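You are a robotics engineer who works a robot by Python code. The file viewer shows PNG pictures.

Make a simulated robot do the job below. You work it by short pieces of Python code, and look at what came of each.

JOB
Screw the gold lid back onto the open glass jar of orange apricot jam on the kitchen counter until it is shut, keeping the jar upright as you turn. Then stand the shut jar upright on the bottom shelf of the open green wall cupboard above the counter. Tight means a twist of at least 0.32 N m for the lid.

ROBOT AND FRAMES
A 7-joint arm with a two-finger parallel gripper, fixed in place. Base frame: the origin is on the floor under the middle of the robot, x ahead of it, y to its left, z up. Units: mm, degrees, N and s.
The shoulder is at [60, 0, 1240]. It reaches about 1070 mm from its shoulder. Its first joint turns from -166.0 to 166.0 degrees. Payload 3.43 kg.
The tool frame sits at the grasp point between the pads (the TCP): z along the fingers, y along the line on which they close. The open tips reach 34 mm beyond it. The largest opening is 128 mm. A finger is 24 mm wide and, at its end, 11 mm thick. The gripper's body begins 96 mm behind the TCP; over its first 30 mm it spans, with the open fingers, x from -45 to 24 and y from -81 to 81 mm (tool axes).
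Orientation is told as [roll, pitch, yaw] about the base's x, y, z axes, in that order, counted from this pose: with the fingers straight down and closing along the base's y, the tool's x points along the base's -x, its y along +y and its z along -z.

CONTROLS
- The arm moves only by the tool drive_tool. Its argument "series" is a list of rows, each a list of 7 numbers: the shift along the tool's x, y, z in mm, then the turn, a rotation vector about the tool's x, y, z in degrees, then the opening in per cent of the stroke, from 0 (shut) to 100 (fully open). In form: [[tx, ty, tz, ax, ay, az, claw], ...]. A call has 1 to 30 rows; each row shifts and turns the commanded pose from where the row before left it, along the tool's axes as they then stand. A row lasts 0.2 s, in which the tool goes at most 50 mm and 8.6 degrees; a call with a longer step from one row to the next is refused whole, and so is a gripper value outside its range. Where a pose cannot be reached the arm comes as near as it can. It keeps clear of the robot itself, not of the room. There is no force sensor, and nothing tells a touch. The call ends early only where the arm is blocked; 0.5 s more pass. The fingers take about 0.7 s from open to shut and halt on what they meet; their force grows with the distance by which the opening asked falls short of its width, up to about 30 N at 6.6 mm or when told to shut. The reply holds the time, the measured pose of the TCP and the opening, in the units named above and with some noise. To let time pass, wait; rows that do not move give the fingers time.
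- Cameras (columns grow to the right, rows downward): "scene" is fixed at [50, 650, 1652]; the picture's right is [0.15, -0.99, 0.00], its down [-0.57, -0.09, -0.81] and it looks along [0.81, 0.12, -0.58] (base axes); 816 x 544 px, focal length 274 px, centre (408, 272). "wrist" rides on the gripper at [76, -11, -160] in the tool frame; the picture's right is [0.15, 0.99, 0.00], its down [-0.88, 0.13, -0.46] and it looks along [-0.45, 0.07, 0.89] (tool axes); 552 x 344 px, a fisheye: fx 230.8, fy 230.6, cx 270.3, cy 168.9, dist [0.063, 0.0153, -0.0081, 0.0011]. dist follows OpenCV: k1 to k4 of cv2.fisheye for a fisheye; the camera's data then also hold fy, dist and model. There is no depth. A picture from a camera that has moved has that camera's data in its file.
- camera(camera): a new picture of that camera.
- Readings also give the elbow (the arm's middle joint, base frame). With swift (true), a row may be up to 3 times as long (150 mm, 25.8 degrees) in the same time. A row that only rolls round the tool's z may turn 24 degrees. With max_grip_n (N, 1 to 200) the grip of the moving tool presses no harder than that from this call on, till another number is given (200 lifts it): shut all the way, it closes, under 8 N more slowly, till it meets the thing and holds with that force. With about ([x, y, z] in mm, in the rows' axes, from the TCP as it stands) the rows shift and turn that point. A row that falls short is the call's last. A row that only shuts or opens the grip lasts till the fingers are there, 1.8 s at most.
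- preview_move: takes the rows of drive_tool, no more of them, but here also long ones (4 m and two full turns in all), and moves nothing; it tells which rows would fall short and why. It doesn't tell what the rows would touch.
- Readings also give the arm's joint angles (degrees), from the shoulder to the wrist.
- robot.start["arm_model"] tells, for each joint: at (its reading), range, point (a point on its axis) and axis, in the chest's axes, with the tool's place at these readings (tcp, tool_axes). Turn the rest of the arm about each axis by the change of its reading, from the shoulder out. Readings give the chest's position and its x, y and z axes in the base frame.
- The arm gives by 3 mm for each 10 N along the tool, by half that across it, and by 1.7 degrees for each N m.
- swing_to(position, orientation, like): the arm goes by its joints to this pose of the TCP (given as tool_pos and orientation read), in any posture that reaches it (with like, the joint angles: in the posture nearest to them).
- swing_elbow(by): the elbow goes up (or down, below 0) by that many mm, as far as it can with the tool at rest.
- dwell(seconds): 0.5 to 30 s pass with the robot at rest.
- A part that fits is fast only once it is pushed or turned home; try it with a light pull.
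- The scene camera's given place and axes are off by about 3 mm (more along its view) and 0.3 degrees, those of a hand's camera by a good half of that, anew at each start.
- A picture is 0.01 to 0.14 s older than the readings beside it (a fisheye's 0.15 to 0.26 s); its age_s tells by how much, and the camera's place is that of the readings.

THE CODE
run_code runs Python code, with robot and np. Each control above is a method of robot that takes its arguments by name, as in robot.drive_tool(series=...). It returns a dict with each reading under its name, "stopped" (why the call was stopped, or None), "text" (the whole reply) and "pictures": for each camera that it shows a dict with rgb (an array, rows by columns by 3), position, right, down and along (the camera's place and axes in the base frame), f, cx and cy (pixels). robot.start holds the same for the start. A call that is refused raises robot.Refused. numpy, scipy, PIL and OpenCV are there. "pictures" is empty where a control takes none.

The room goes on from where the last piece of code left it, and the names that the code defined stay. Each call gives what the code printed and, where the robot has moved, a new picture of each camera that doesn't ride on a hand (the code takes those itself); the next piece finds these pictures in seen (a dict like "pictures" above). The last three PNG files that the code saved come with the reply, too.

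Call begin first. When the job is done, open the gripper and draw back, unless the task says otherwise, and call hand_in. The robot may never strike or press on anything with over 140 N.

Request:
begin()

```text
The code runs in /workdir/runs/start0.
t: 0.0
tool_pos: [638.2, -116.6, 1347.2]
orientation: [-0.1, 0.0, -0.1]
gripper_width: 127.8
joint angles: [51.0, 113.3, -66.9, 80.8, 110.6, -114.9, 39.0]
elbow: [334.2, -281.7, 1426.5]
chest position: [69.2, -17.6, 1242.7]
chest axes: [[1.0, -0.0004, -0.0075], [0.0005, 0.9999, 0.0145], [0.0075, -0.0145, 0.9999]]
at 0 s; pictures: scene
```

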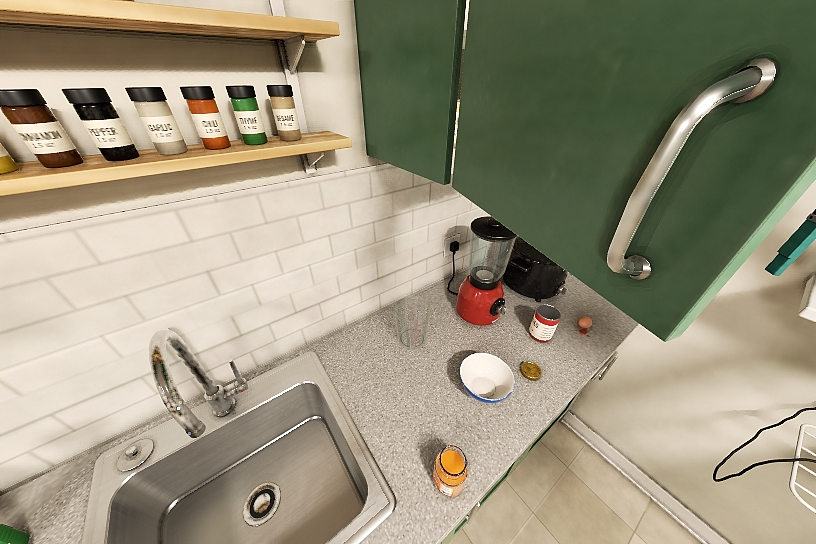

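```python
import numpy as np, cv2
from PIL import Image
print({k:(v if k!='pictures' else None) for k,v in robot.start.items()})
r=robot.camera(camera="wrist")
print(r['text'])
p=r['pictures']['wrist']
print({k:v for k,v in p.items() if k!='rgb'})
Image.fromarray(p['rgb']).resize((1104,688),Image.LANCZOS).save('w.png')
s=robot.start['pictures']['scene']
print({k:v for k,v in s.items() if k!='rgb'})
Image.fromarray(s['rgb']).crop((380,200,680,520)).resize((1200,1280),Image.LANCZOS).save('s.png')
```

```text
{'stopped': None, 'text': 't: 0.0\ntool_pos: [638.2, -116.6, 1347.2]\norientation: [-0.1, 0.0, -0.1]\ngripper_width: 127.8\njoint angles: [51.0, 113.3, -66.9, 80.8, 110.6, -114.9, 39.0]\nelbow: [334.2, -281.7, 1426.5]\nchest position: [69.2, -17.6, 1242.7]\nchest axes: [[1.0, -0.0004, -0.0075], [0.0005, 0.9999, 0.0145], [0.0075, -0.0145, 0.9999]]', 't': 0.0, 'tool_pos': [638.2, -116.6, 1347.2], 'orientation': [-0.1, 0.0, -0.1], 'gripper_width': 127.8, 'joint angles': [51.0, 113.3, -66.9, 80.8, 110.6, -114.9, 39.0], 'elbow': [334.2, -281.7, 1426.5], 'chest position': [69.2, -17.6, 1242.7], 'chest axes': [[1.0, -0.0004, -0.0075], [0.0005, 0.9999, 0.0145], [0.0075, -0.0145, 0.9999]], 'pictures': None, 'arm_model': {'at': [51.05, 113.33, -66.94, 80.79, 110.57, -114.95, 39.02], 'range': [[-164.0, 164.0], [-84.0, 124.0], [-147.0, 147.0], [2.0, 147.0], [-164.0, 164.0], [-115.0, 115.0], [-172.0, 172.0]], 'point': [[-10.0, 19.4, 97.4], [-9.3, 17.9, -2.6], [65.6, -74.4, 51.0], [265.2, -261.3, 190.3], [370.5, -222.5, 255.6], [553.8, -70.0, 364.4], [554.8, -72.0, 294.5]], 'axis': [[0.0075, -0.0145, -0.9999], [-0.7777, -0.6286, 0.0033], [0.5742, -0.7083, 0.4106], [-0.5399, 0.0494, 0.8403], [0.6994, 0.5818, 0.4152], [0.6282, -0.7774, 0.0312], [0.0142, -0.0287, -0.9995]], 'slides':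 [False, False, False, False, False, False, False], 'tcp': [557.3, -77.2, 113.5], 'tool_axes': [[-0.9999, 0.0013, -0.0142], [0.0017, 0.9996, -0.0286], [0.0142, -0.0287, -0.9995]]}}
taken
{'position': array([ 562.1, -128. , 1506.8]), 'right': array([-1.443e-01,  9.895e-01,  6.000e-04]), 'down': array([0.8814, 0.1283, 0.4545]), 'along': array([ 0.4497,  0.0662, -0.8908]), 'f': 230.8, 'cx': 270.3, 'cy': 168.9, 'fy': 230.6, 'dist': array([ 0.063 ,  0.0153, -0.0081,  0.0011]), 'model': 'fisheye', 'age_s': 0.193}
{'position': array([  50.,  650., 1652.]), 'right': array([ 0.1519, -0.9884,  0.    ]), 'down': array([-0.5728, -0.0881, -0.815 ]), 'along': array([ 0.8055,  0.1238, -0.5795]), 'f': 273.5, 'cx': 408.0, 'cy': 272.0, 'age_s': 0.1}
at 0 s; pictures: w.png, s.png
```

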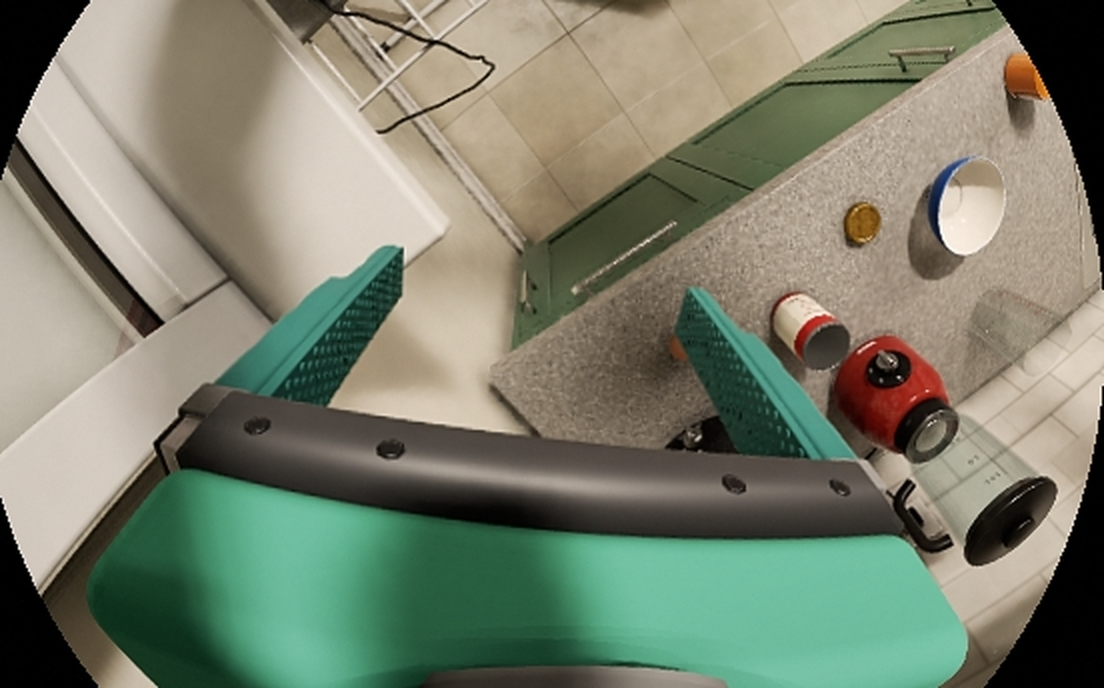

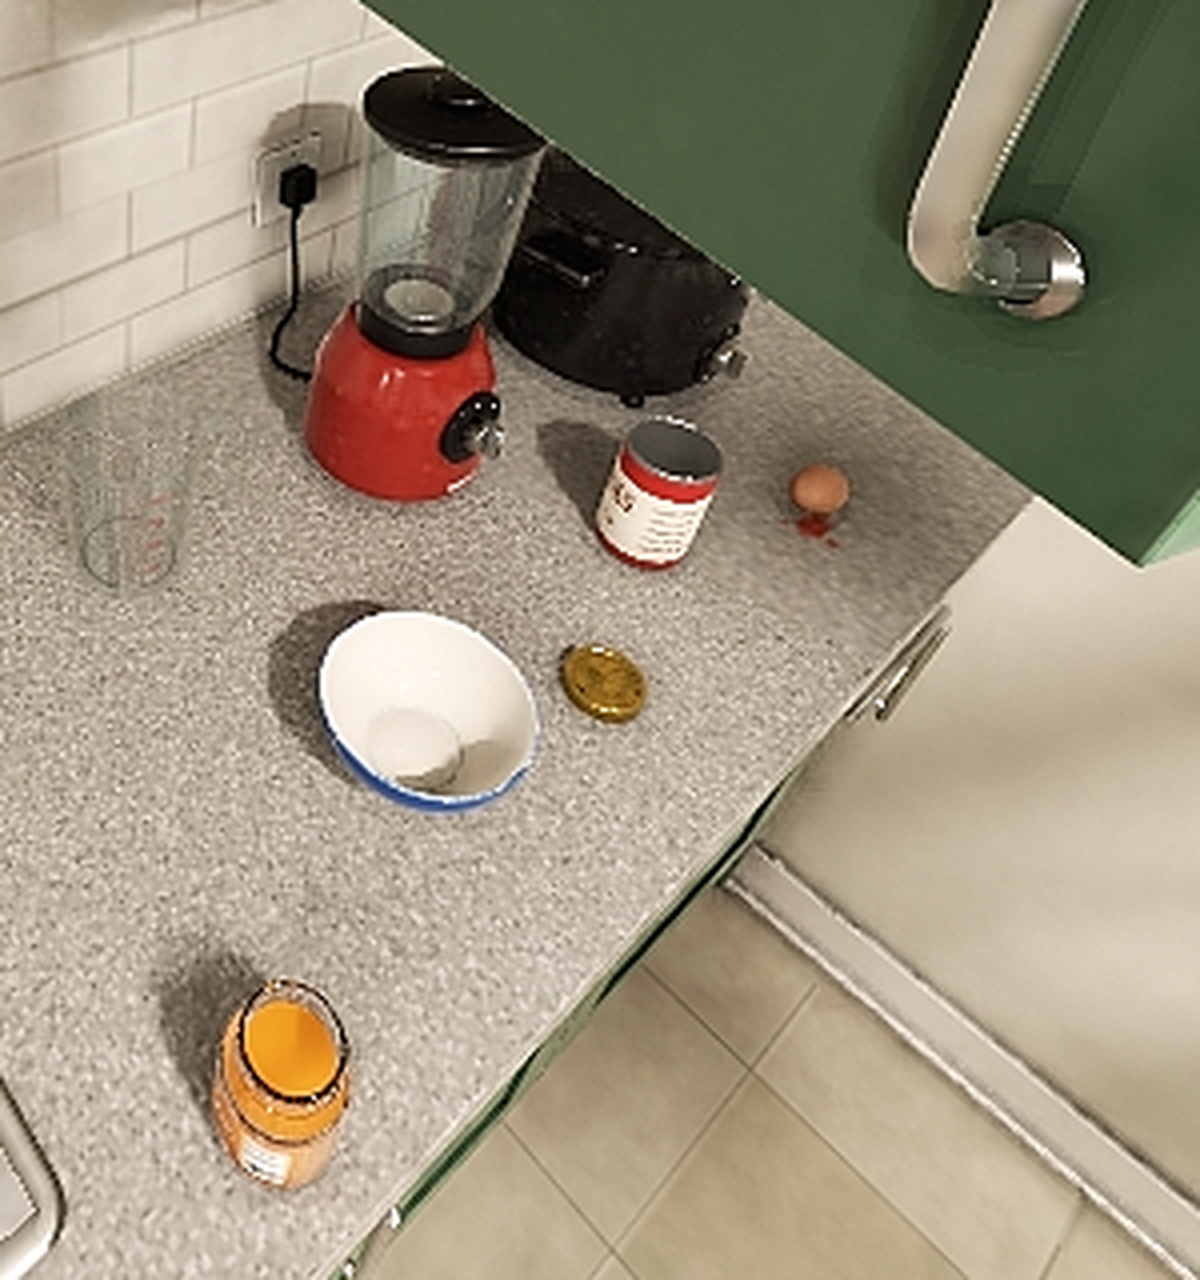

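```python
from scipy.spatial.transform import Rotation as Rot
def ray(p,u,v):
    if p.get('model')=='fisheye':
        K=np.array([[p['f'],0,p['cx']],[0,p['fy'],p['cy']],[0,0,1]])
        xd=(u-p['cx'])/p['f']; yd=(v-p['cy'])/p['fy']
        td=np.hypot(xd,yd); th=td; k=p['dist']
        for _ in range(30):
            f=th*(1+k[0]*th**2+k[1]*th**4+k[2]*th**6+k[3]*th**8)-td
            df=1+3*k[0]*th**2+5*k[1]*th**4+7*k[2]*th**6+9*k[3]*th**8
            th-=f/df
        s=np.sin(th)/td if td>1e-9 else 1
        d=np.array([xd*s,yd*s,np.cos(th)])
    else:
        d=np.array([(u-p['cx'])/p['f'],(v-p['cy'])/p['f'],1])
    w=d[0]*np.array(p['right'])+d[1]*np.array(p['down'])+d[2]*np.array(p['along'])
    return np.array(p['position'],float),w/np.linalg.norm(w)
def proj(p,X):
    X=np.atleast_2d(X)-np.array(p['position'])
    x=X@p['right'];y=X@p['down'];z=X@p['along']
    if p.get('model')=='fisheye':
        rr=np.hypot(x,y); th=np.arctan2(rr,z);k=p['dist']
        td=th*(1+k[0]*th**2+k[1]*th**4+k[2]*th**6+k[3]*th**8)
        return np.c_[p['cx']+p['f']*td*x/np.maximum(rr,1e-9),p['cy']+p['fy']*td*y/np.maximum(rr,1e-9)]
    return np.c_[p['cx']+p['f']*x/z,p['cy']+p['f']*y/z]
def tri(*obs):
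    A=np.zeros((3,3));b=np.zeros(3);rs=[]
    for p,u,v in obs:
        o,d=ray(p,u,v);M=np.eye(3)-np.outer(d,d);A+=M;b+=M@o;rs.append((o,d))
    X=np.linalg.solve(A,b)
    return X.round(1),[round(float(np.linalg.norm(np.cross(X-o,d))),1) for o,d in rs]
def onz(p,u,v,z):
    o,d=ray(p,u,v);return o+d*(z-o[2])/d[2]
S0=s;W0=p
print('lid',tri((S0,531,370.5),(W0,431.5,111.5)))
print('can top',tri((S0,548.5,312.5),(W0,413,173.5)))
print('blender knob',tri((S0,494,222),(W0,511,263)))
print('bowl',tri((S0,487.5,376),(W0,486,103)))
```

```text
lid (array([606.2, 354.4, 921.3]), [2.2, 2.2])
can top (array([ 769.5,  290.7, 1018.4]), [2.3, 2.3])
blender knob (array([ 848.3,  506.4, 1287.1]), [5.7, 5.7])
bowl (array([527.3, 500.4, 978.3]), [1.2, 1.2])
at 0 s; pictures: none, as the robot has not moved
```

```python
for n,(u,v,z) in dict(jarbase=(449,484,910),jartop=(453,461,1020),edge1=(444,540,910),edge2=(637,325,910),wall1=(385,307,910),wall2=(310,345,910),sink=(392,505,910),glass=(412,338,910),egg=(585,323,930)).items():
    print(n,onz(S0,u,v,z).round())
for n,(u,v,z) in dict(corner=(245,188,910),edge=(503,14,910),e2=(400,95,910)).items():
    print(n,onz(W0,u,v,z).round())
for z in (1350,1400,1450,1500):
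    print(z,[onz(S0,u,v,z).round() for u,v in [(367,155),(445,184),(453,187),(668,341),(677,338)]])
print(proj(S0,robot.start['tool_pos']))
```

```text
jarbase [285. 593. 910.]
jartop [ 290.  595. 1020.]
edge1 [192. 600. 910.]
edge2 [877. -75. 910.]
wall1 [831. 862. 910.]
wall2 [ 607. 1073.  910.]
sink [230. 712. 910.]
glass [690. 734. 910.]
egg [837. 125. 930.]
corner [ 939. -150.  910.]
edge [228. 550. 910.]
e2 [585. 238. 910.]
1350 [array([1395., 1055., 1350.]), array([1012.,  668., 1350.]), array([ 984.,  639., 1350.]), array([ 360.,  328., 1350.]), array([ 368.,  312., 1350.])]
1400 [array([1172.,  988., 1400.]), array([ 852.,  665., 1400.]), array([ 829.,  641., 1400.]), array([ 309.,  381., 1400.]), array([ 315.,  368., 1400.])]
1450 [array([ 949.,  921., 1450.]), array([ 693.,  662., 1450.]), array([ 675.,  643., 1450.]), array([ 257.,  434., 1450.]), array([ 263.,  424., 1450.])]
1500 [array([ 727.,  854., 1500.]), array([ 534.,  659., 1500.]), array([ 520.,  645., 1500.]), array([ 206.,  488., 1500.]), array([ 210.,  480., 1500.])]
[[825.03066025 261.67509986]]
at 0 s; pictures: none, as the robot has not moved
```

```python
import time
R0=np.diag([-1.,1,-1])
def o2R(o): return Rot.from_euler('xyz',o,degrees=True).as_matrix()@R0
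def R2o(R): return Rot.from_matrix(R@R0).as_euler('xyz',degrees=True)
AM=robot.start['arm_model']
CH_p=np.array(robot.start['chest position']);CH_R=np.array(robot.start['chest axes']).T
def fk(q,chp=None,chR=None):
    chp=CH_p if chp is None else chp; chR=CH_R if chR is None else chR
    R=np.eye(3);t=np.zeros(3);pts=[];axs=[]
    for i in range(7):
        a=np.array(AM['axis'][i]);a/=np.linalg.norm(a);c=np.array(AM['point'][i])
        pts.append(R@c+t);axs.append(R@a)
        Ri=Rot.from_rotvec(a*np.radians(q[i]-AM['at'][i])).as_matrix()
        t=R@(c-Ri@c)+t;R=R@Ri
    P=R@np.array(AM['tcp'])+t;Rt=R@np.array(AM['tool_axes']).T
    return chR@P+chp,chR@Rt,np.array(pts)@chR.T+chp,np.array(axs)@chR.T
P,R,pts,axs=fk(robot.start['joint angles']);print(P,R2o(R));print(pts.round());print(axs.round(3))
N=np.array([0.702,0.712,0]);N/=np.linalg.norm(N);T=np.array([N[1],-N[0],0]);Z=np.array([0,0,1.])
def nt(X): return np.array([X@N,X@T,X[2]]).round(1)
cmdP=np.array(robot.start['tool_pos']);cmdR=o2R([0,0,0]);claw=100
def mkrows(P1,R1,P0=None,Rs=None,c=None,step=40,ang=7):
    P0=cmdP if P0 is None else P0; Rs=cmdR if Rs is None else Rs; c=claw if c is None else c
    rv=Rot.from_matrix(Rs.T@R1).as_rotvec()
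    n=max(1,int(np.ceil(np.linalg.norm(P1-P0)/step)),int(np.ceil(np.degrees(np.linalg.norm(rv))/ang)))
    rows=[];Rc=Rs.copy();dR=Rot.from_rotvec(rv/n).as_matrix()
    for i in range(n):
        rows.append([*map(float,Rc.T@((P1-P0)/n)),*map(float,np.degrees(rv/n)),float(c)]);Rc=Rc@dR
    return rows
def toolR(zd,xd):
    zd=np.array(zd,float);zd/=np.linalg.norm(zd);xd=np.array(xd,float);xd=xd-zd*(xd@zd);xd/=np.linalg.norm(xd)
    return np.c_[xd,np.cross(zd,xd),zd]
Rl=o2R([0,-80,45])
print(Rl.round(2))
print(robot.preview_move(series=mkrows(np.array([650,100,1450.]),Rl))['text'])
```

```text
[ 627.47257932  -95.83220069 1350.88581914] [-0.71763716 -0.41438733 -0.00183861]
[[  60.    0. 1340.]
 [  60.    0. 1240.]
 [ 135.  -93. 1292.]
 [ 336. -282. 1427.]
 [ 442. -244. 1492.]
 [ 626.  -93. 1602.]
 [ 626.  -94. 1532.]]
[[-0.    -0.    -1.   ]
 [-0.777 -0.629  0.   ]
 [ 0.578 -0.714  0.396]
 [-0.534  0.036  0.845]
 [ 0.702  0.576  0.419]
 [ 0.629 -0.777  0.014]
 [ 0.007 -0.013 -1.   ]]
[[-0.12 -0.71  0.7 ]
 [-0.12  0.71  0.7 ]
 [-0.98  0.   -0.17]]
every row is in reach
at 0 s; pictures: scene
```

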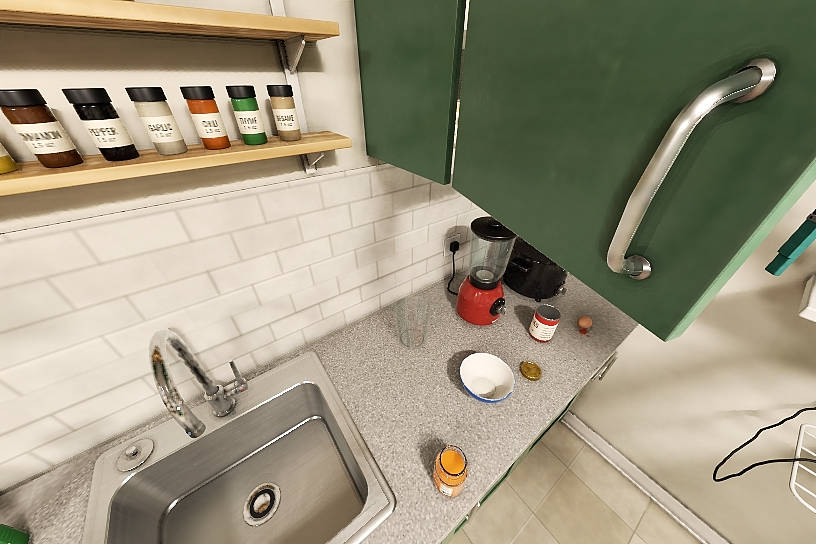

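```python
LOG=[]
def rec(r):
    global last
    last=r;LOG.append({k:r[k] for k in r if k not in('pictures','text')})
def show(r=None):
    r=last if r is None else r
    print('t',r['t'],'pos',r['tool_pos'],'ori',r['orientation'],'w',r['gripper_width'],'q',r['joint angles'],'elbow',r['elbow'],'stop',r['stopped'])
def move(P1=None,R1=None,c=None,step=40,ang=7,quiet=False,**kw):
    global cmdP,cmdR,claw
    P1=cmdP.copy() if P1 is None else np.array(P1,float);R1=cmdR.copy() if R1 is None else R1
    if c is not None: claw=c
    rows=mkrows(P1,R1,step=step,ang=ang)
    for i in range(0,len(rows),30):
        r=robot.drive_tool(series=rows[i:i+30],**kw);rec(r)
        if r['stopped']:
            print('STOPPED',r['text']);cmdP=np.array(r['tool_pos']);cmdR=o2R(r['orientation']);return r
    cmdP=P1;cmdR=R1
    if not quiet:
        show(r);print('  err',(np.array(r['tool_pos'])-cmdP).round(1),np.degrees(Rot.from_matrix(o2R(r['orientation'])@cmdR.T).as_rotvec()).round(2))
    if 'short' in r['text']: print(r['text'])
    return r
def snap(name='w.png',cam='wrist',k=2,wait=0.3):
    time.sleep(wait)
    r=robot.camera(camera=cam);p=r['pictures'][cam]
    if name: Image.fromarray(p['rgb']).resize((p['rgb'].shape[1]*k,p['rgb'].shape[0]*k),Image.LANCZOS).save(name)
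    return p
def tilt(dirv,deg):
    ax=np.cross(-Z,dirv);ax/=np.linalg.norm(ax)
    return Rot.from_rotvec(ax*np.radians(deg)).as_matrix()
r=move([620,-20,1340],tilt(N,30)@o2R([0,0,0]))
print(r['text'])
P,R,pts,axs=fk(r['joint angles']);print(P,R2o(R))
W1=snap()
```

```text
t 2.1 pos [618.8, -19.6, 1339.3] ori [22.5, -20.3, -3.8] w 127.8 q [58.4, 102.5, -54.8, 104.6, 107.7, -90.3, 54.5] elbow [306.2, -341.4, 1354.9] stop None
  err [-1.2  0.4 -0.7] [0.16 0.24 0.35]
t: 2.1
tool_pos: [618.8, -19.6, 1339.3]
orientation: [22.5, -20.3, -3.8]
gripper_width: 127.8
joint angles: [58.4, 102.5, -54.8, 104.6, 107.7, -90.3, 54.5]
elbow: [306.2, -341.4, 1354.9]
joints allow a turn about the tool's z of: [120.0, -220.0]
chest position: [69.1, -17.5, 1242.7]
chest axes: [[1.0, 0.0003, -0.0075], [-0.0002, 0.9999, 0.0144], [0.0075, -0.0144, 0.9999]]
[ 6.08852051e+02 -2.20609525e-01  1.34216593e+03] [ 21.46362977 -20.90929449  -3.64912144]
at 2 s; pictures: scene, w.png
```

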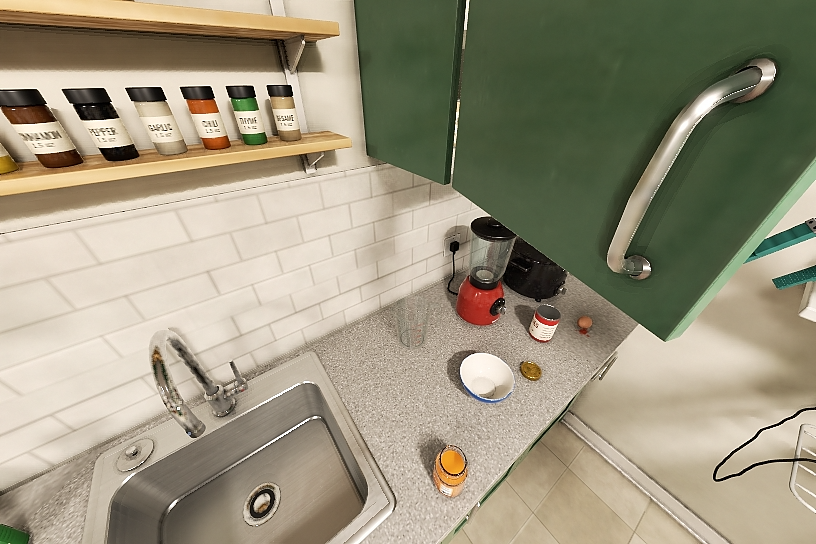

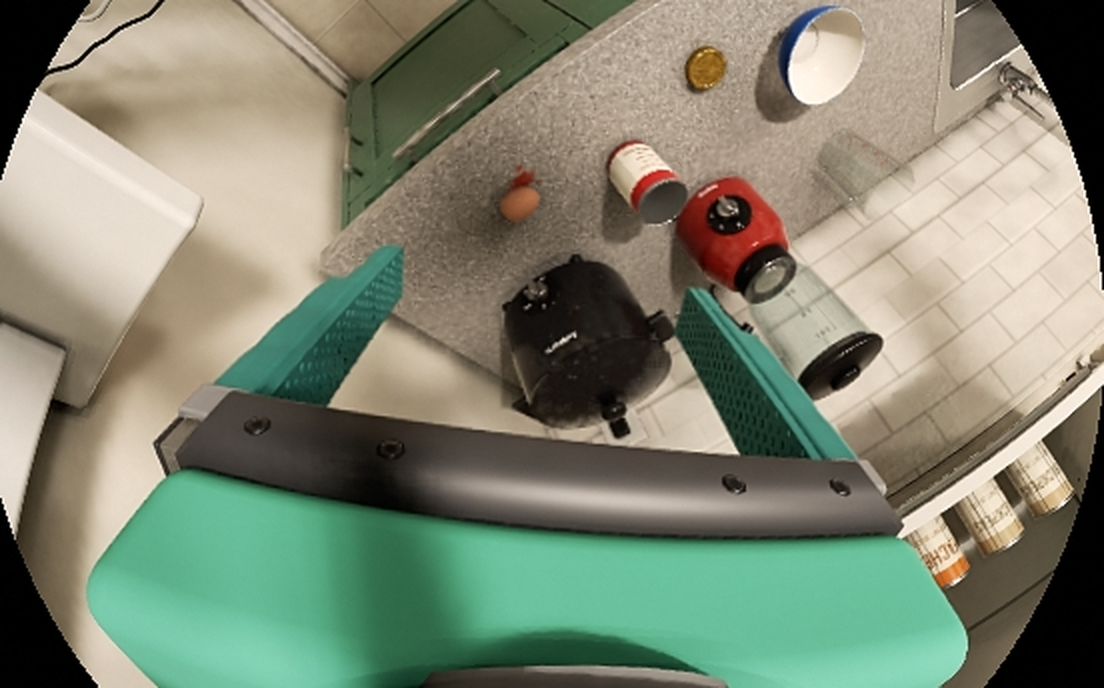

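```python
X,e=tri((W0,224,110),(W1,101,102));print(X,e,nt(X))
X,e=tri((W0,114,140),(W1,33,174));print(X,e,nt(X))
X,e=tri((W0,245,188),(W1,160,134));print(X,e,nt(X))
print(tri((S0,531,370.5),(W0,431.5,111.5),(W1,353,34)))
Rl=toolR(tilt(N,55)@(-Z),-T)
print(R2o(Rl))
print(robot.preview_move(series=mkrows(np.array([620,30,1380.]),Rl))['text'])
Rl2=toolR(tilt(N,55)@(-Z),T)
print(robot.preview_move(series=mkrows(np.array([620,30,1380.]),Rl2))['text'])
```

```text
[ 635.1 -176.7 1212.5] [1.6, 1.6] [ 320.1  576.3 1212.5]
[ 665.6 -271.4 1284.7] [20.4, 20.4] [ 274.   664.5 1284.7]
[ 929.3 -149.9  925.6] [0.0, 0.0] [545.7 767.  925.6]
(array([605.5, 353.8, 920.2]), [3.6, 1.0, 2.7])
[ 55.           0.         -44.59480322]
every row is in reach
every row is in reach
at 2 s; pictures: scene
```

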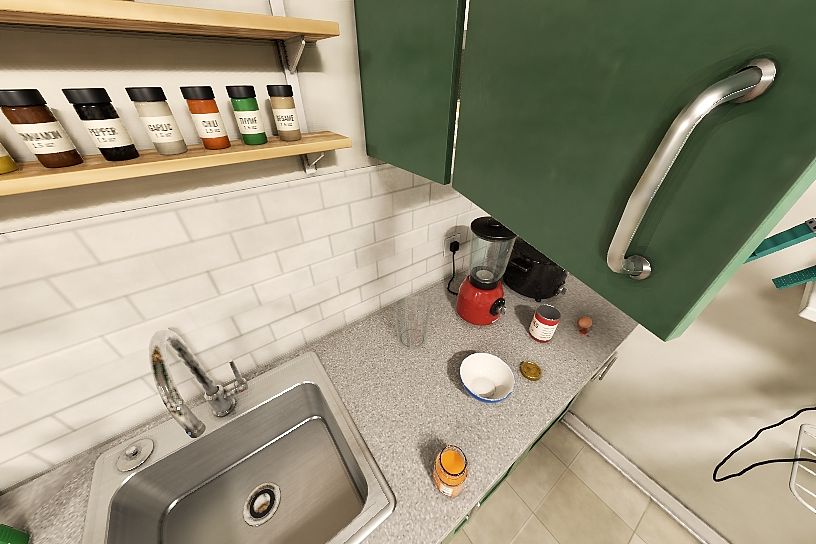

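```python
for u,v in [(566,424),(640,480),(712,542)]: X=onz(S0,u,v,0);print(X.round(),nt(X))
for u,v in [(260,126),(195,62)]: X=onz(W0,u,v,0);print(X.round(),nt(X))
r=move([600,90,1360],Rl)
W2=snap()
```

```text
[ 970. -144.    0.] [578.5 791.7   0. ]
[ 737. -427.    0.] [213.6 824.3   0. ]
[ 538. -617.    0.] [-61.9 816.5   0. ]
[1011. -132.    0.] [615.7 812.2   0. ]
[ 635. -601.    0.] [ 17.4 874.    0. ]
t 4.8 pos [598.5, 92.0, 1357.3] ori [54.9, -0.1, -44.4] w 127.8 q [59.6, 98.9, -54.3, 122.7, 94.3, -64.5, 116.6] elbow [307.0, -348.3, 1331.4] stop None
  err [-1.5  2.  -2.7] [-0.14 -0.    0.19]
at 5 s; pictures: scene, w.png
```

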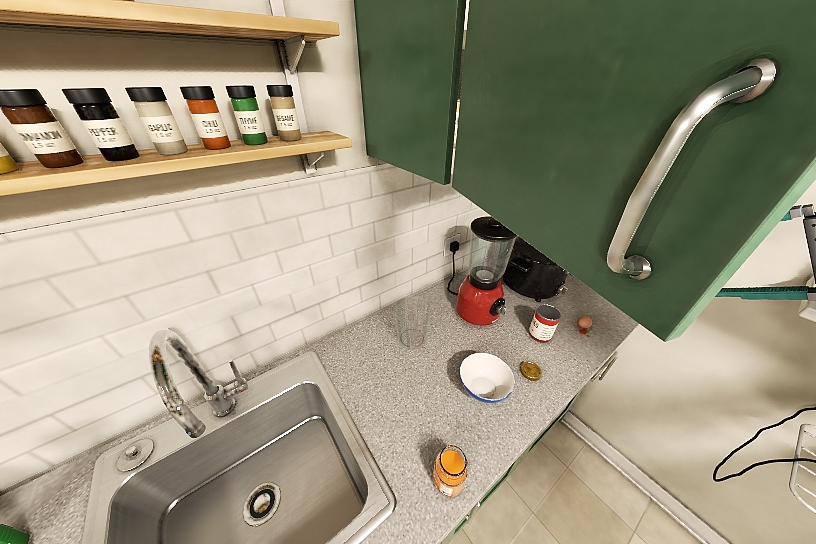

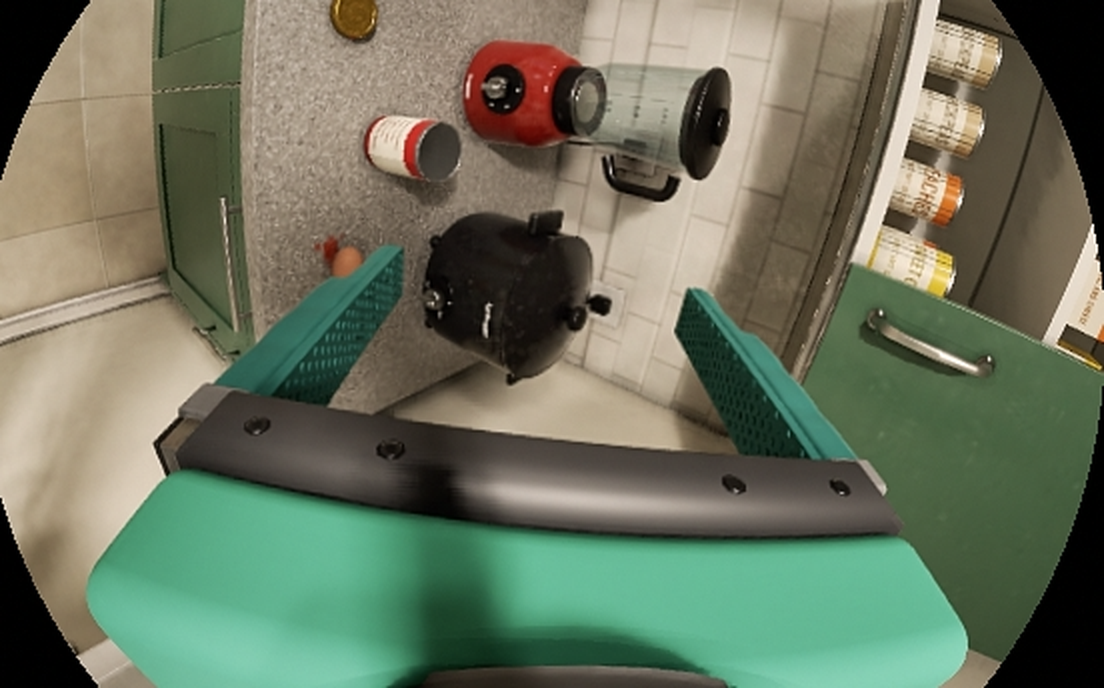

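```python
def W(n,t,z): return n*N+t*T+z*Z
print(nt(cmdP))
Rl=toolR(N,-T)
print(robot.preview_move(series=mkrows(W(620,230,1580),Rl))['text'])
r=move(W(560,290,1470),toolR(tilt(N,75)@(-Z),-T))
P,R,pts,axs=fk(r['joint angles']);print([nt(x) for x in pts])
W3=snap()
```

```text
[ 485.3  364.1 1360. ]
every row is in reach
t 6.1 pos [599.1, 198.0, 1468.8] ori [74.6, 0.2, -44.7] w 127.8 q [49.6, 103.8, -51.5, 122.8, 75.2, -54.4, 136.1] elbow [355.5, -297.4, 1368.8] stop None
  err [-0.6  2.8 -1.2] [-0.14  0.42 -0.1 ]
[array([  42.4,   42.4, 1340.4]), array([  42.3,   42.4, 1240.4]), array([  31.2,  168.5, 1271.6]), array([  37.4,  459.6, 1368.7]), array([ 139.9,  418. , 1436.8]), array([ 326.6,  263.2, 1536.1]), array([ 394. ,  263.6, 1517.4])]
at 6 s; pictures: scene, w.png
```

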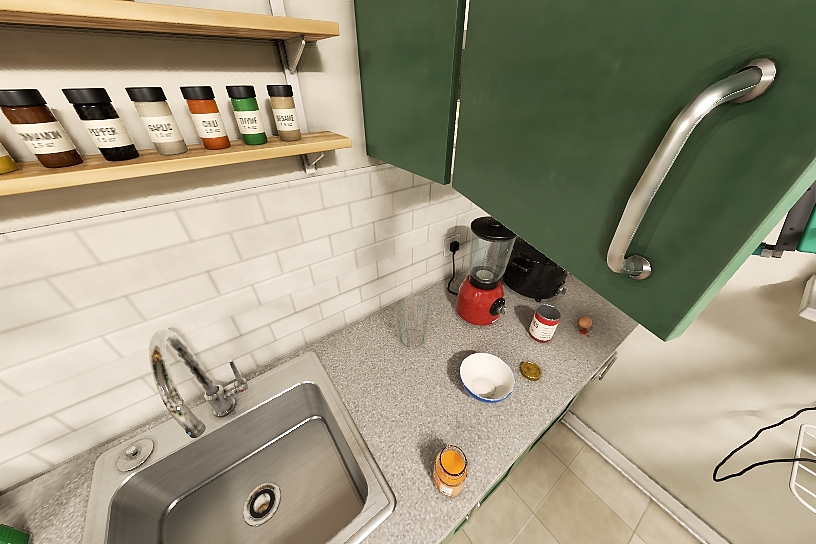

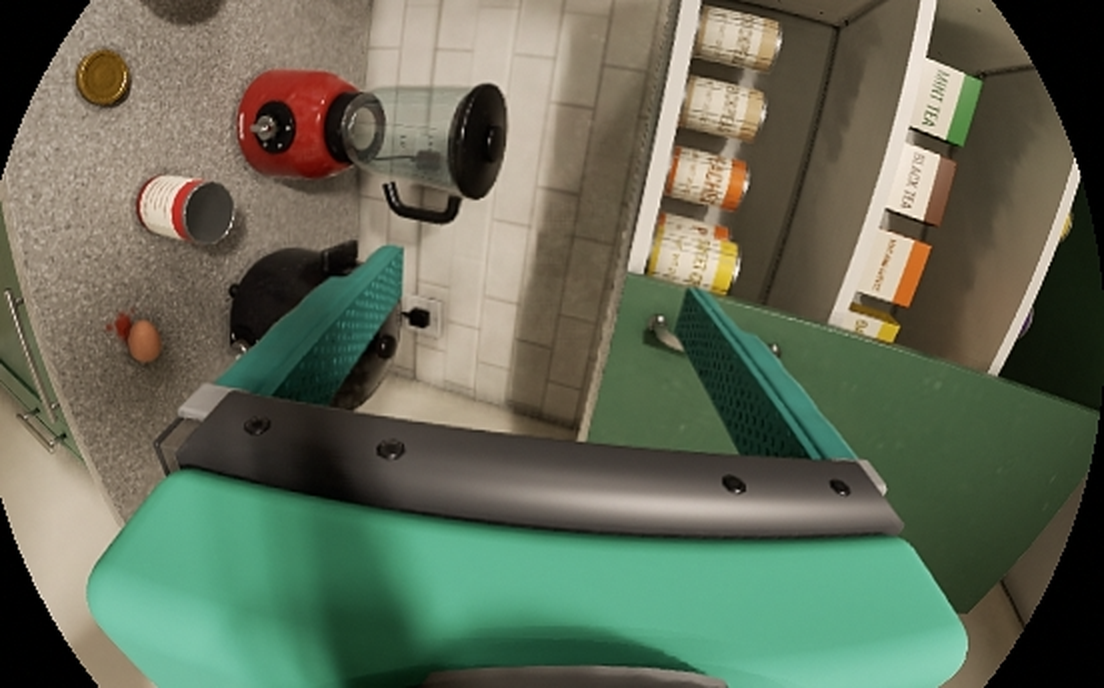

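```python
def roll(deg,dz=0,step=20,quiet=False,c=None,**kw):
    global cmdP,cmdR,claw
    if c is not None: claw=c
    if dz!=0: step=min(step,8)
    n=int(np.ceil(abs(deg)/step))
    rows=[[0,0,dz/n,0,0,deg/n,claw]]*n
    for i in range(0,n,30):
        r=robot.drive_tool(series=rows[i:i+30],**kw);rec(r)
        if r['stopped']:
            print('STOPPED',r['text']);cmdP=np.array(r['tool_pos']);cmdR=o2R(r['orientation']);return r
    cmdP=cmdP+cmdR[:,2]*dz;cmdR=cmdR@Rot.from_rotvec([0,0,np.radians(deg)]).as_matrix()
    if not quiet:
        show(r);print('  err',(np.array(r['tool_pos'])-cmdP).round(1),np.degrees(Rot.from_matrix(o2R(r['orientation'])@cmdR.T).as_rotvec()).round(2))
    if 'short' in r['text']: print(r['text'])
    return r
r=roll(-180)
W4=snap('w1.png')
r=move(W(660,230,1600),toolR(N,T))
P,R,pts,axs=fk(r['joint angles']);print([nt(x) for x in pts]);print(r['text'])
W5=snap('w2.png')
```

```text
t 8.5 pos [597.6, 196.5, 1469.0] ori [-74.9, -0.1, 135.3] w 127.8 q [55.0, 110.5, -55.8, 123.0, 77.1, -45.0, -40.9] elbow [316.7, -306.7, 1412.3] stop None
  err [-2.1  1.3 -1. ] [-0.    0.14 -0.11]
t 10.0 pos [626.0, 307.0, 1596.1] ori [-89.8, 0.2, 135.3] w 127.8 q [33.3, 111.0, -53.2, 109.5, 57.3, -50.6, -33.4] elbow [410.6, -190.8, 1418.4] stop None
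  err [-1.2 -1.5 -3.9] [-0.28 -0.   -0.11]
[array([  42.4,   42.4, 1340.4]), array([  42.3,   42.4, 1240.4]), array([  66.1,  161.8, 1287.2]), array([ 151.7,  425.4, 1418.9]), array([ 247.7,  375.1, 1490.4]), array([ 415.5,  204.4, 1597.2]), array([ 485.4,  204.5, 1596.6])]
t: 10.0
tool_pos: [626.0, 307.0, 1596.1]
orientation: [-89.8, 0.2, 135.3]
gripper_width: 127.8
joint angles: [33.3, 111.0, -53.2, 109.5, 57.3, -50.6, -33.4]
elbow: [410.6, -190.8, 1418.4]
joints allow a turn about the tool's z of: [330.0, -30.0]
chest position: [70.6, -18.9, 1242.3]
chest axes: [[1.0, 0.0003, -0.0075], [-0.0002, 0.9999, 0.0143], [0.0075, -0.0143, 0.9999]]
at 10 s; pictures: scene, w1.png, w2.png
```

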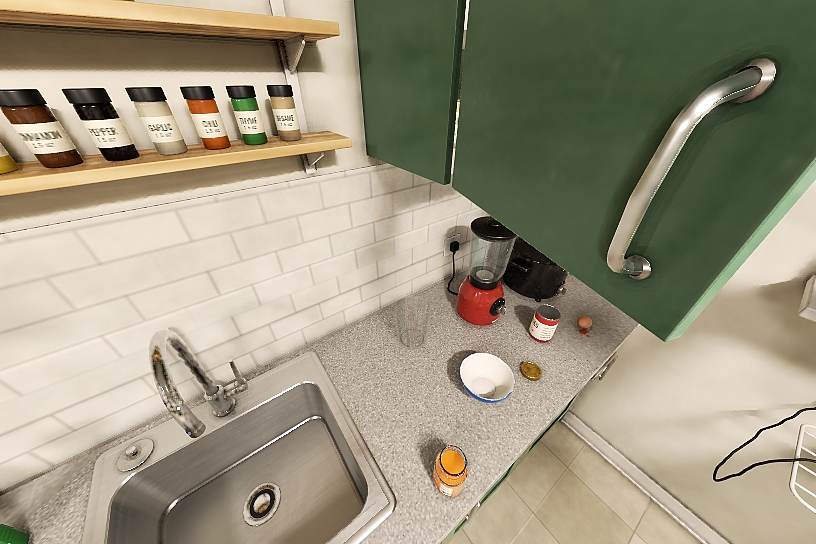

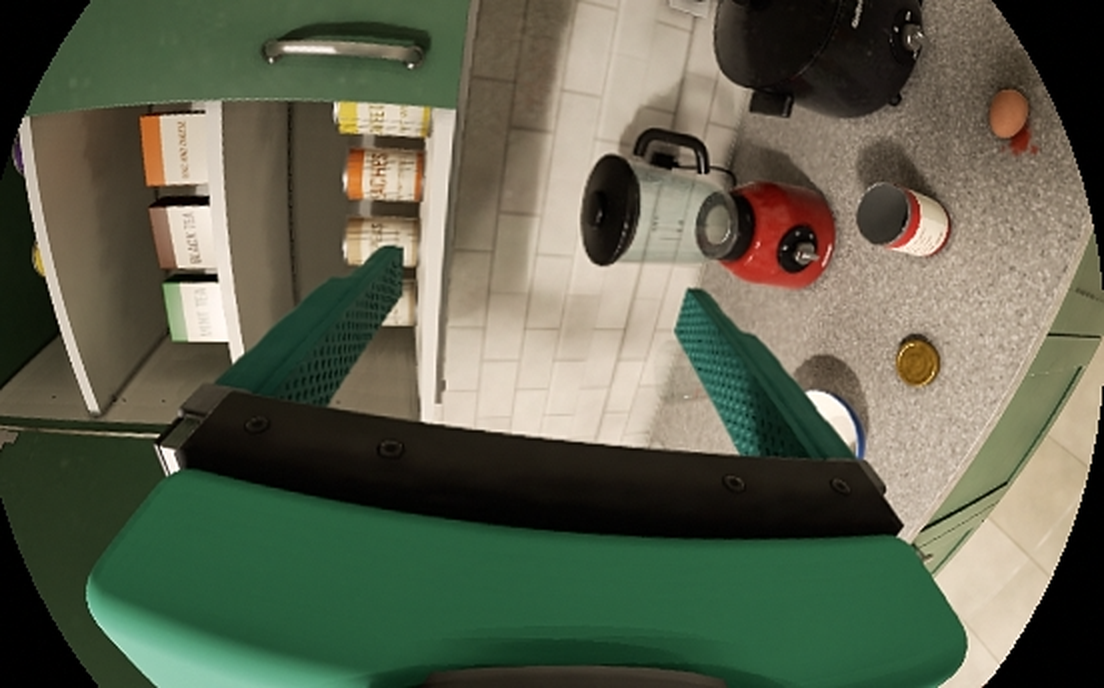

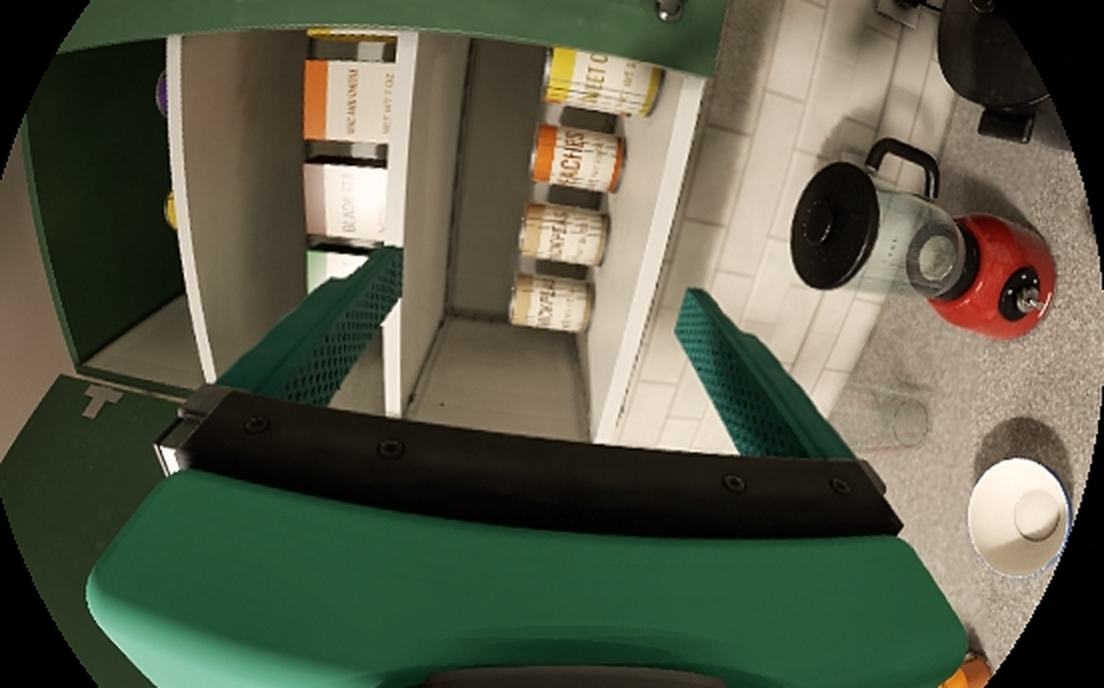

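```python
print(robot.preview_move(series=[[0,0,0,0,0,-15,100]]*8)['text'])
print(robot.preview_move(series=[[0,0,0,0,0,15,100]]*20)['text'])
def up(p,box,k,name):
    im=Image.fromarray(p['rgb']).crop(box);im=im.resize((im.width*k,im.height*k),Image.BICUBIC);im.save(name)
for nm,obs in dict(door_corner=[(W5,356.5,39),(W4,228,54.5),(W3,313.5,135.5),(W2,426,131.5)],
  backleft_up=[(W5,223,156.5),(W3,418.5,14)],
  ).items():
    X,e=tri(*obs);print(nm,X,e,nt(X))
```

```text
every row is in reach
every row is in reach
door_corner [ 871.5  372.7 1483.1] [4.6, 4.3, 8.6, 1.2] [ 877.3  358.9 1483.1]
backleft_up [ 808.4  845.  1717.6] [5.2, 5.2] [1169.3  -17.6 1717.6]
at 10 s; pictures: scene
```

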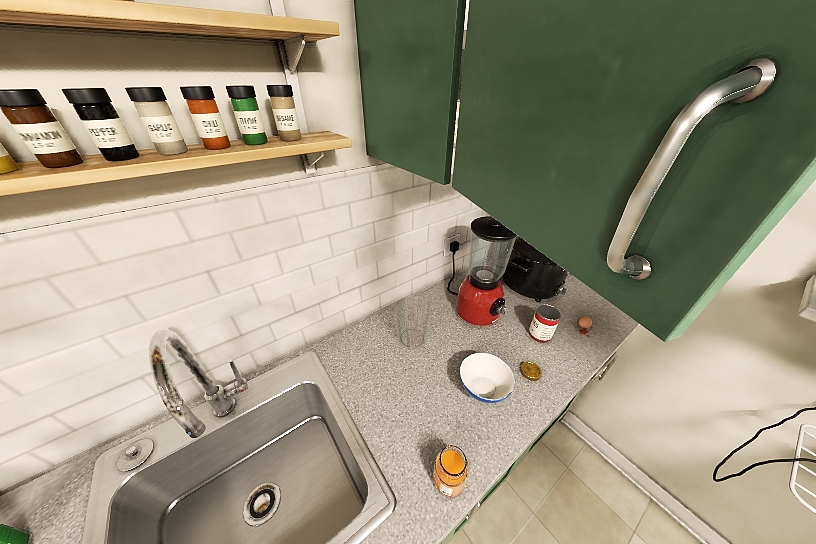

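```python
r=roll(-45);print(r['text'])
r=roll(-45);print(r['text'])
W6=snap('w1.png')
```

```text
t 11.0 pos [626.0, 307.4, 1596.3] ori [-90.2, 45.3, 135.1] w 127.8 q [33.2, 111.2, -53.5, 109.6, 56.7, -50.3, -78.0] elbow [413.9, -190.1, 1417.1] stop None
  err [-1.2 -1.1 -3.7] [-0.11 -0.31 -0.16]
t: 11.0
tool_pos: [626.0, 307.4, 1596.3]
orientation: [-90.2, 45.3, 135.1]
gripper_width: 127.8
joint angles: [33.2, 111.2, -53.5, 109.6, 56.7, -50.3, -78.0]
elbow: [413.9, -190.1, 1417.1]
joints allow a turn about the tool's z of: [360.0, -30.0]
chest position: [69.3, -17.4, 1240.9]
chest axes: [[1.0, -0.0015, -0.0075], [0.0016, 0.9999, 0.0144], [0.0075, -0.0144, 0.9999]]
t 12.2 pos [627.0, 309.7, 1598.4] ori [25.3, 89.9, -109.4] w 127.8 q [32.6, 110.8, -53.1, 109.2, 57.0, -51.0, -123.5] elbow [410.8, -186.7, 1416.2] stop None
  err [-0.2  1.2 -1.6] [-0.09  0.03 -0.11]
t: 12.2
tool_pos: [627.0, 309.7, 1598.4]
orientation: [25.3, 89.9, -109.4]
gripper_width: 127.8
joint angles: [32.6, 110.8, -53.1, 109.2, 57.0, -51.0, -123.5]
elbow: [410.8, -186.7, 1416.2]
joints allow a turn about the tool's z of: [360.0, -30.0]
chest position: [70.1, -18.0, 1242.8]
chest axes: [[1.0, -0.0002, -0.0075], [0.0003, 0.9999, 0.0143], [0.0075, -0.0143, 0.9999]]
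at 12 s; pictures: scene, w1.png
```

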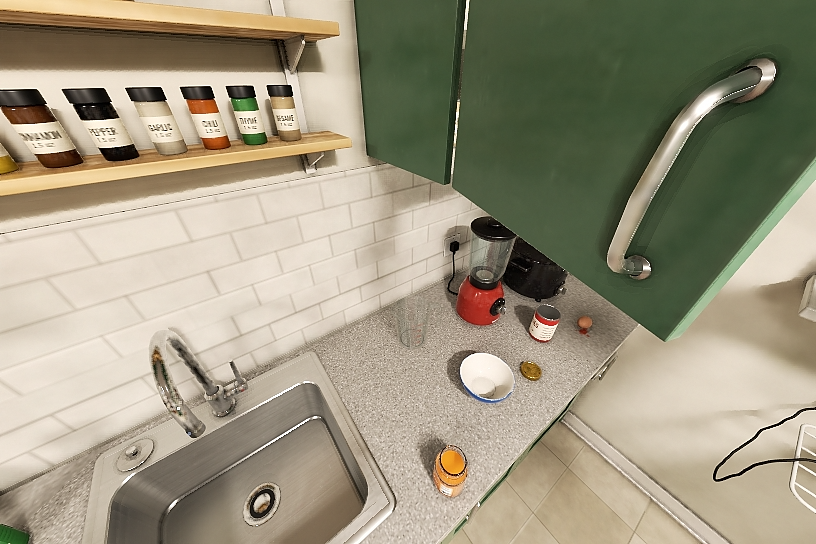

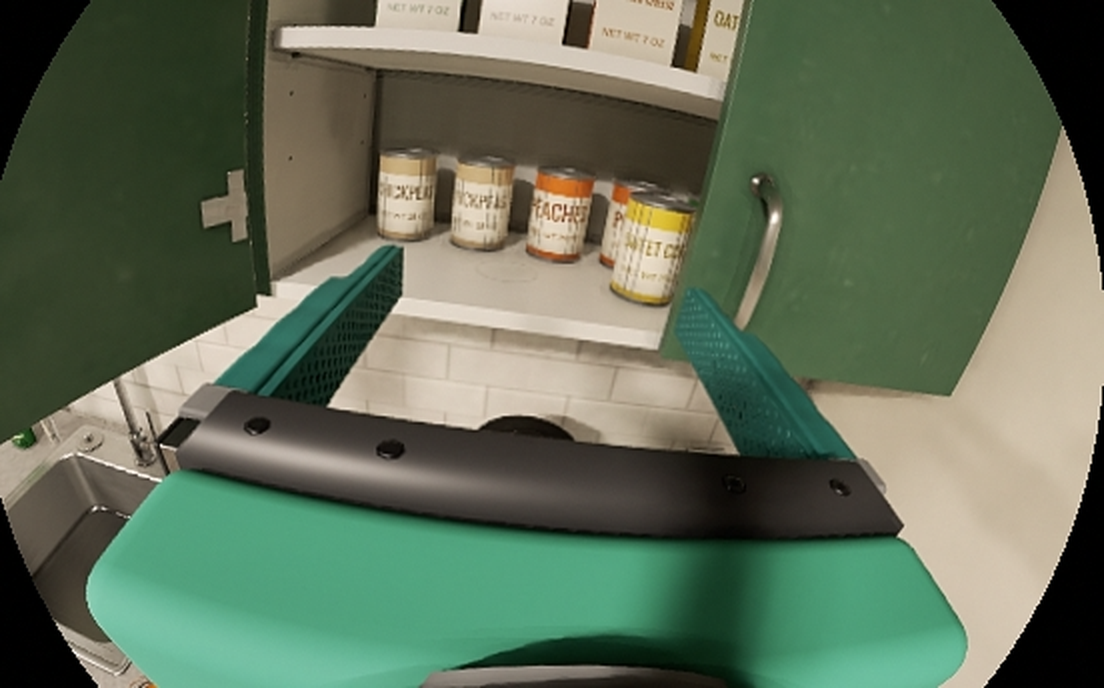

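```python
r=move(W(740,150,1640))
W7=snap('w1.png')
P,R,pts,axs=fk(r['joint angles']);print([nt(x) for x in pts])
r=move(W(740,170,1540))
W8=snap('w2.png')
```

```text
t 13.4 pos [625.7, 421.6, 1639.5] ori [43.2, 89.8, -91.7] w 127.8 q [12.1, 110.9, -52.8, 96.3, 50.1, -60.5, -128.1] elbow [454.1, -52.4, 1417.1] stop None
  err [-0.7 -0.  -0.5] [-0.2   0.01 -0.31]
[array([  42.4,   42.4, 1340.4]), array([  42.3,   42.5, 1240.4]), array([ 107.7,  145.2, 1287. ]), array([ 282.8,  360.2, 1418.4]), array([ 367. ,  303.9, 1499.7]), array([ 497.5,  122.4, 1636.6]), array([ 567.4,  122.6, 1636.1])]
t 14.7 pos [639.6, 411.5, 1538.9] ori [69.1, 90.0, -65.5] w 127.8 q [15.4, 100.7, -56.2, 107.3, 40.7, -60.2, -123.8] elbow [476.7, -80.9, 1342.2] stop None
  err [-1.   3.9 -1.1] [ 0.    0.   -0.01]
at 15 s; pictures: scene, w1.png, w2.png
```

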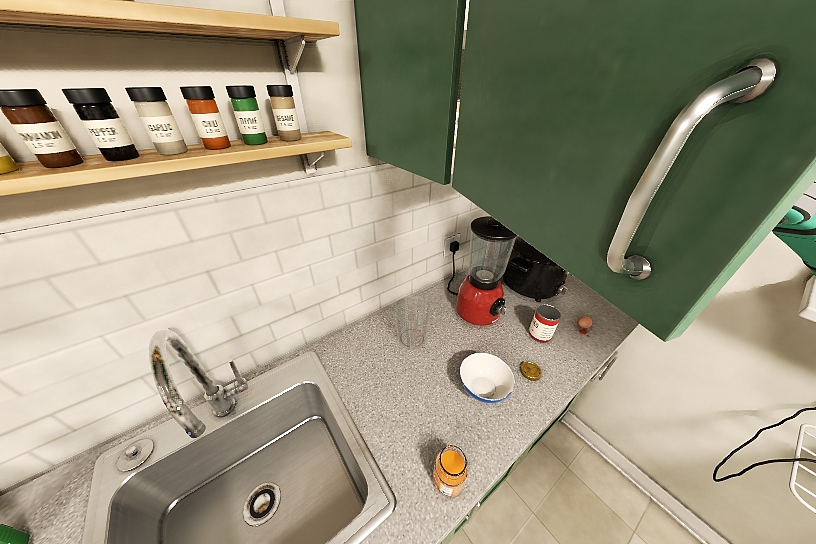

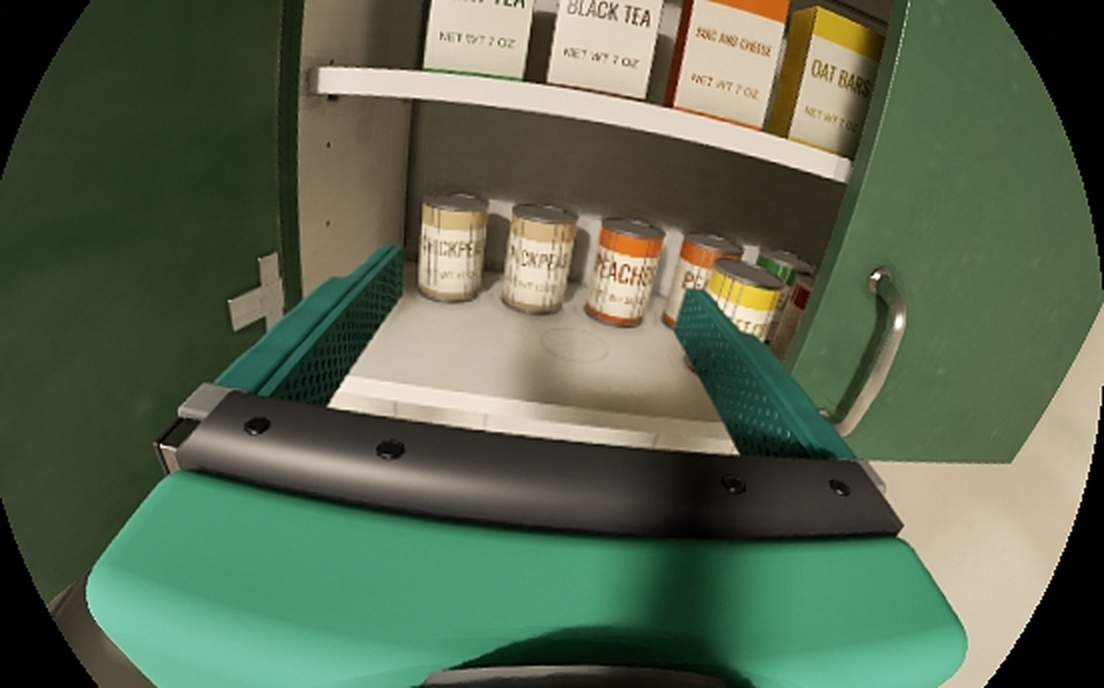

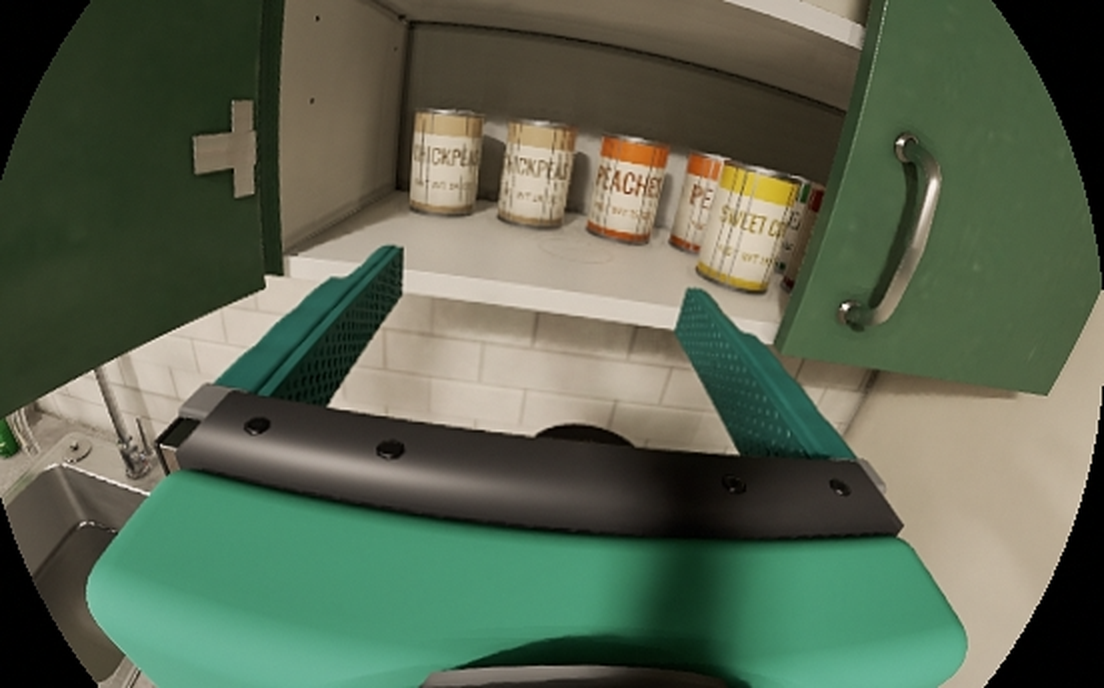

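```python
h=lambda p,u,v:(p,(u+0.5)/2-0.5,(v+0.5)/2-0.5)
for nm,obs in dict(
  shelf_fl=[h(W6,272,281),h(W8,284,255)],
  ring=[h(W6,507,269),h(W7,574,345),h(W8,577,250)],
  up_shelf_l_bottom=[h(W6,281,50),h(W7,319,93)],
  peach_front=[h(W6,553,262),h(W7,612,326),h(W8,619,244)],
  chick2_front=[h(W6,477,250),h(W7,530,314),h(W8,530,227)],
  chick1_front=[h(W6,405,240),h(W7,448,302),h(W8,443,215)],
  corn_front=[h(W6,642,304),h(W8,735,292)],
  rdoor_br=[h(W6,950,396),h(W7,1012,463),h(W8,1047,394)],
  ldoor_b=[h(W6,257,307),h(W8,265,289)],
  ).items():
    X,e=tri(*obs);print(nm,X,e,nt(X))
for p,pts_ in ((W6,[(405,298),(660,331)]),(W7,[(348,376),(730,425)]),(W8,[(405,270),(680,302)])):
    for u,v in pts_: print(nt(onz(*h(p,u,v),1500)),end=' ')
    print()
```

```text
shelf_fl [ 610.6  656.1 1498. ] [0.2, 0.2] [ 895.9  -25.8 1498. ]
ring [ 839.1  559.2 1505.4] [1.9, 0.2, 1.7] [ 987.3  204.9 1505.4]
up_shelf_l_bottom [ 627.2  669.5 1716.9] [0.9, 0.9] [ 917.1  -23.4 1716.9]
peach_front [ 934.1  578.4 1496.2] [1.4, 1.4, 0.7] [1067.7  259.1 1496.2]
chick2_front [ 858.5  641.4 1501.3] [1.5, 1.6, 0.2] [1059.5  161.  1501.3]
chick1_front [ 793.9  709.8 1501.6] [1.7, 2.3, 0.9] [1062.8   67.  1501.6]
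corn_front [ 934.3  438.  1495.4] [0.8, 0.8] [ 967.9  357.8 1495.4]
rdoor_br [1126.5   87.8 1490.8] [1.3, 3.7, 2.4] [ 853.4  740.5 1490.8]
ldoor_b [ 591.9  651.4 1475.4] [0.6, 0.6] [ 879.4  -35.9 1475.4]
[ 890.1  115.7 1500. ] [ 893.1  359.4 1500. ] 
[ 888.9   10.4 1500. ] [ 883.7  339.  1500. ] 
[ 887.6   74.7 1500. ] [ 900.8  280.5 1500. ]
at 15 s; pictures: none, as the robot has not moved
```

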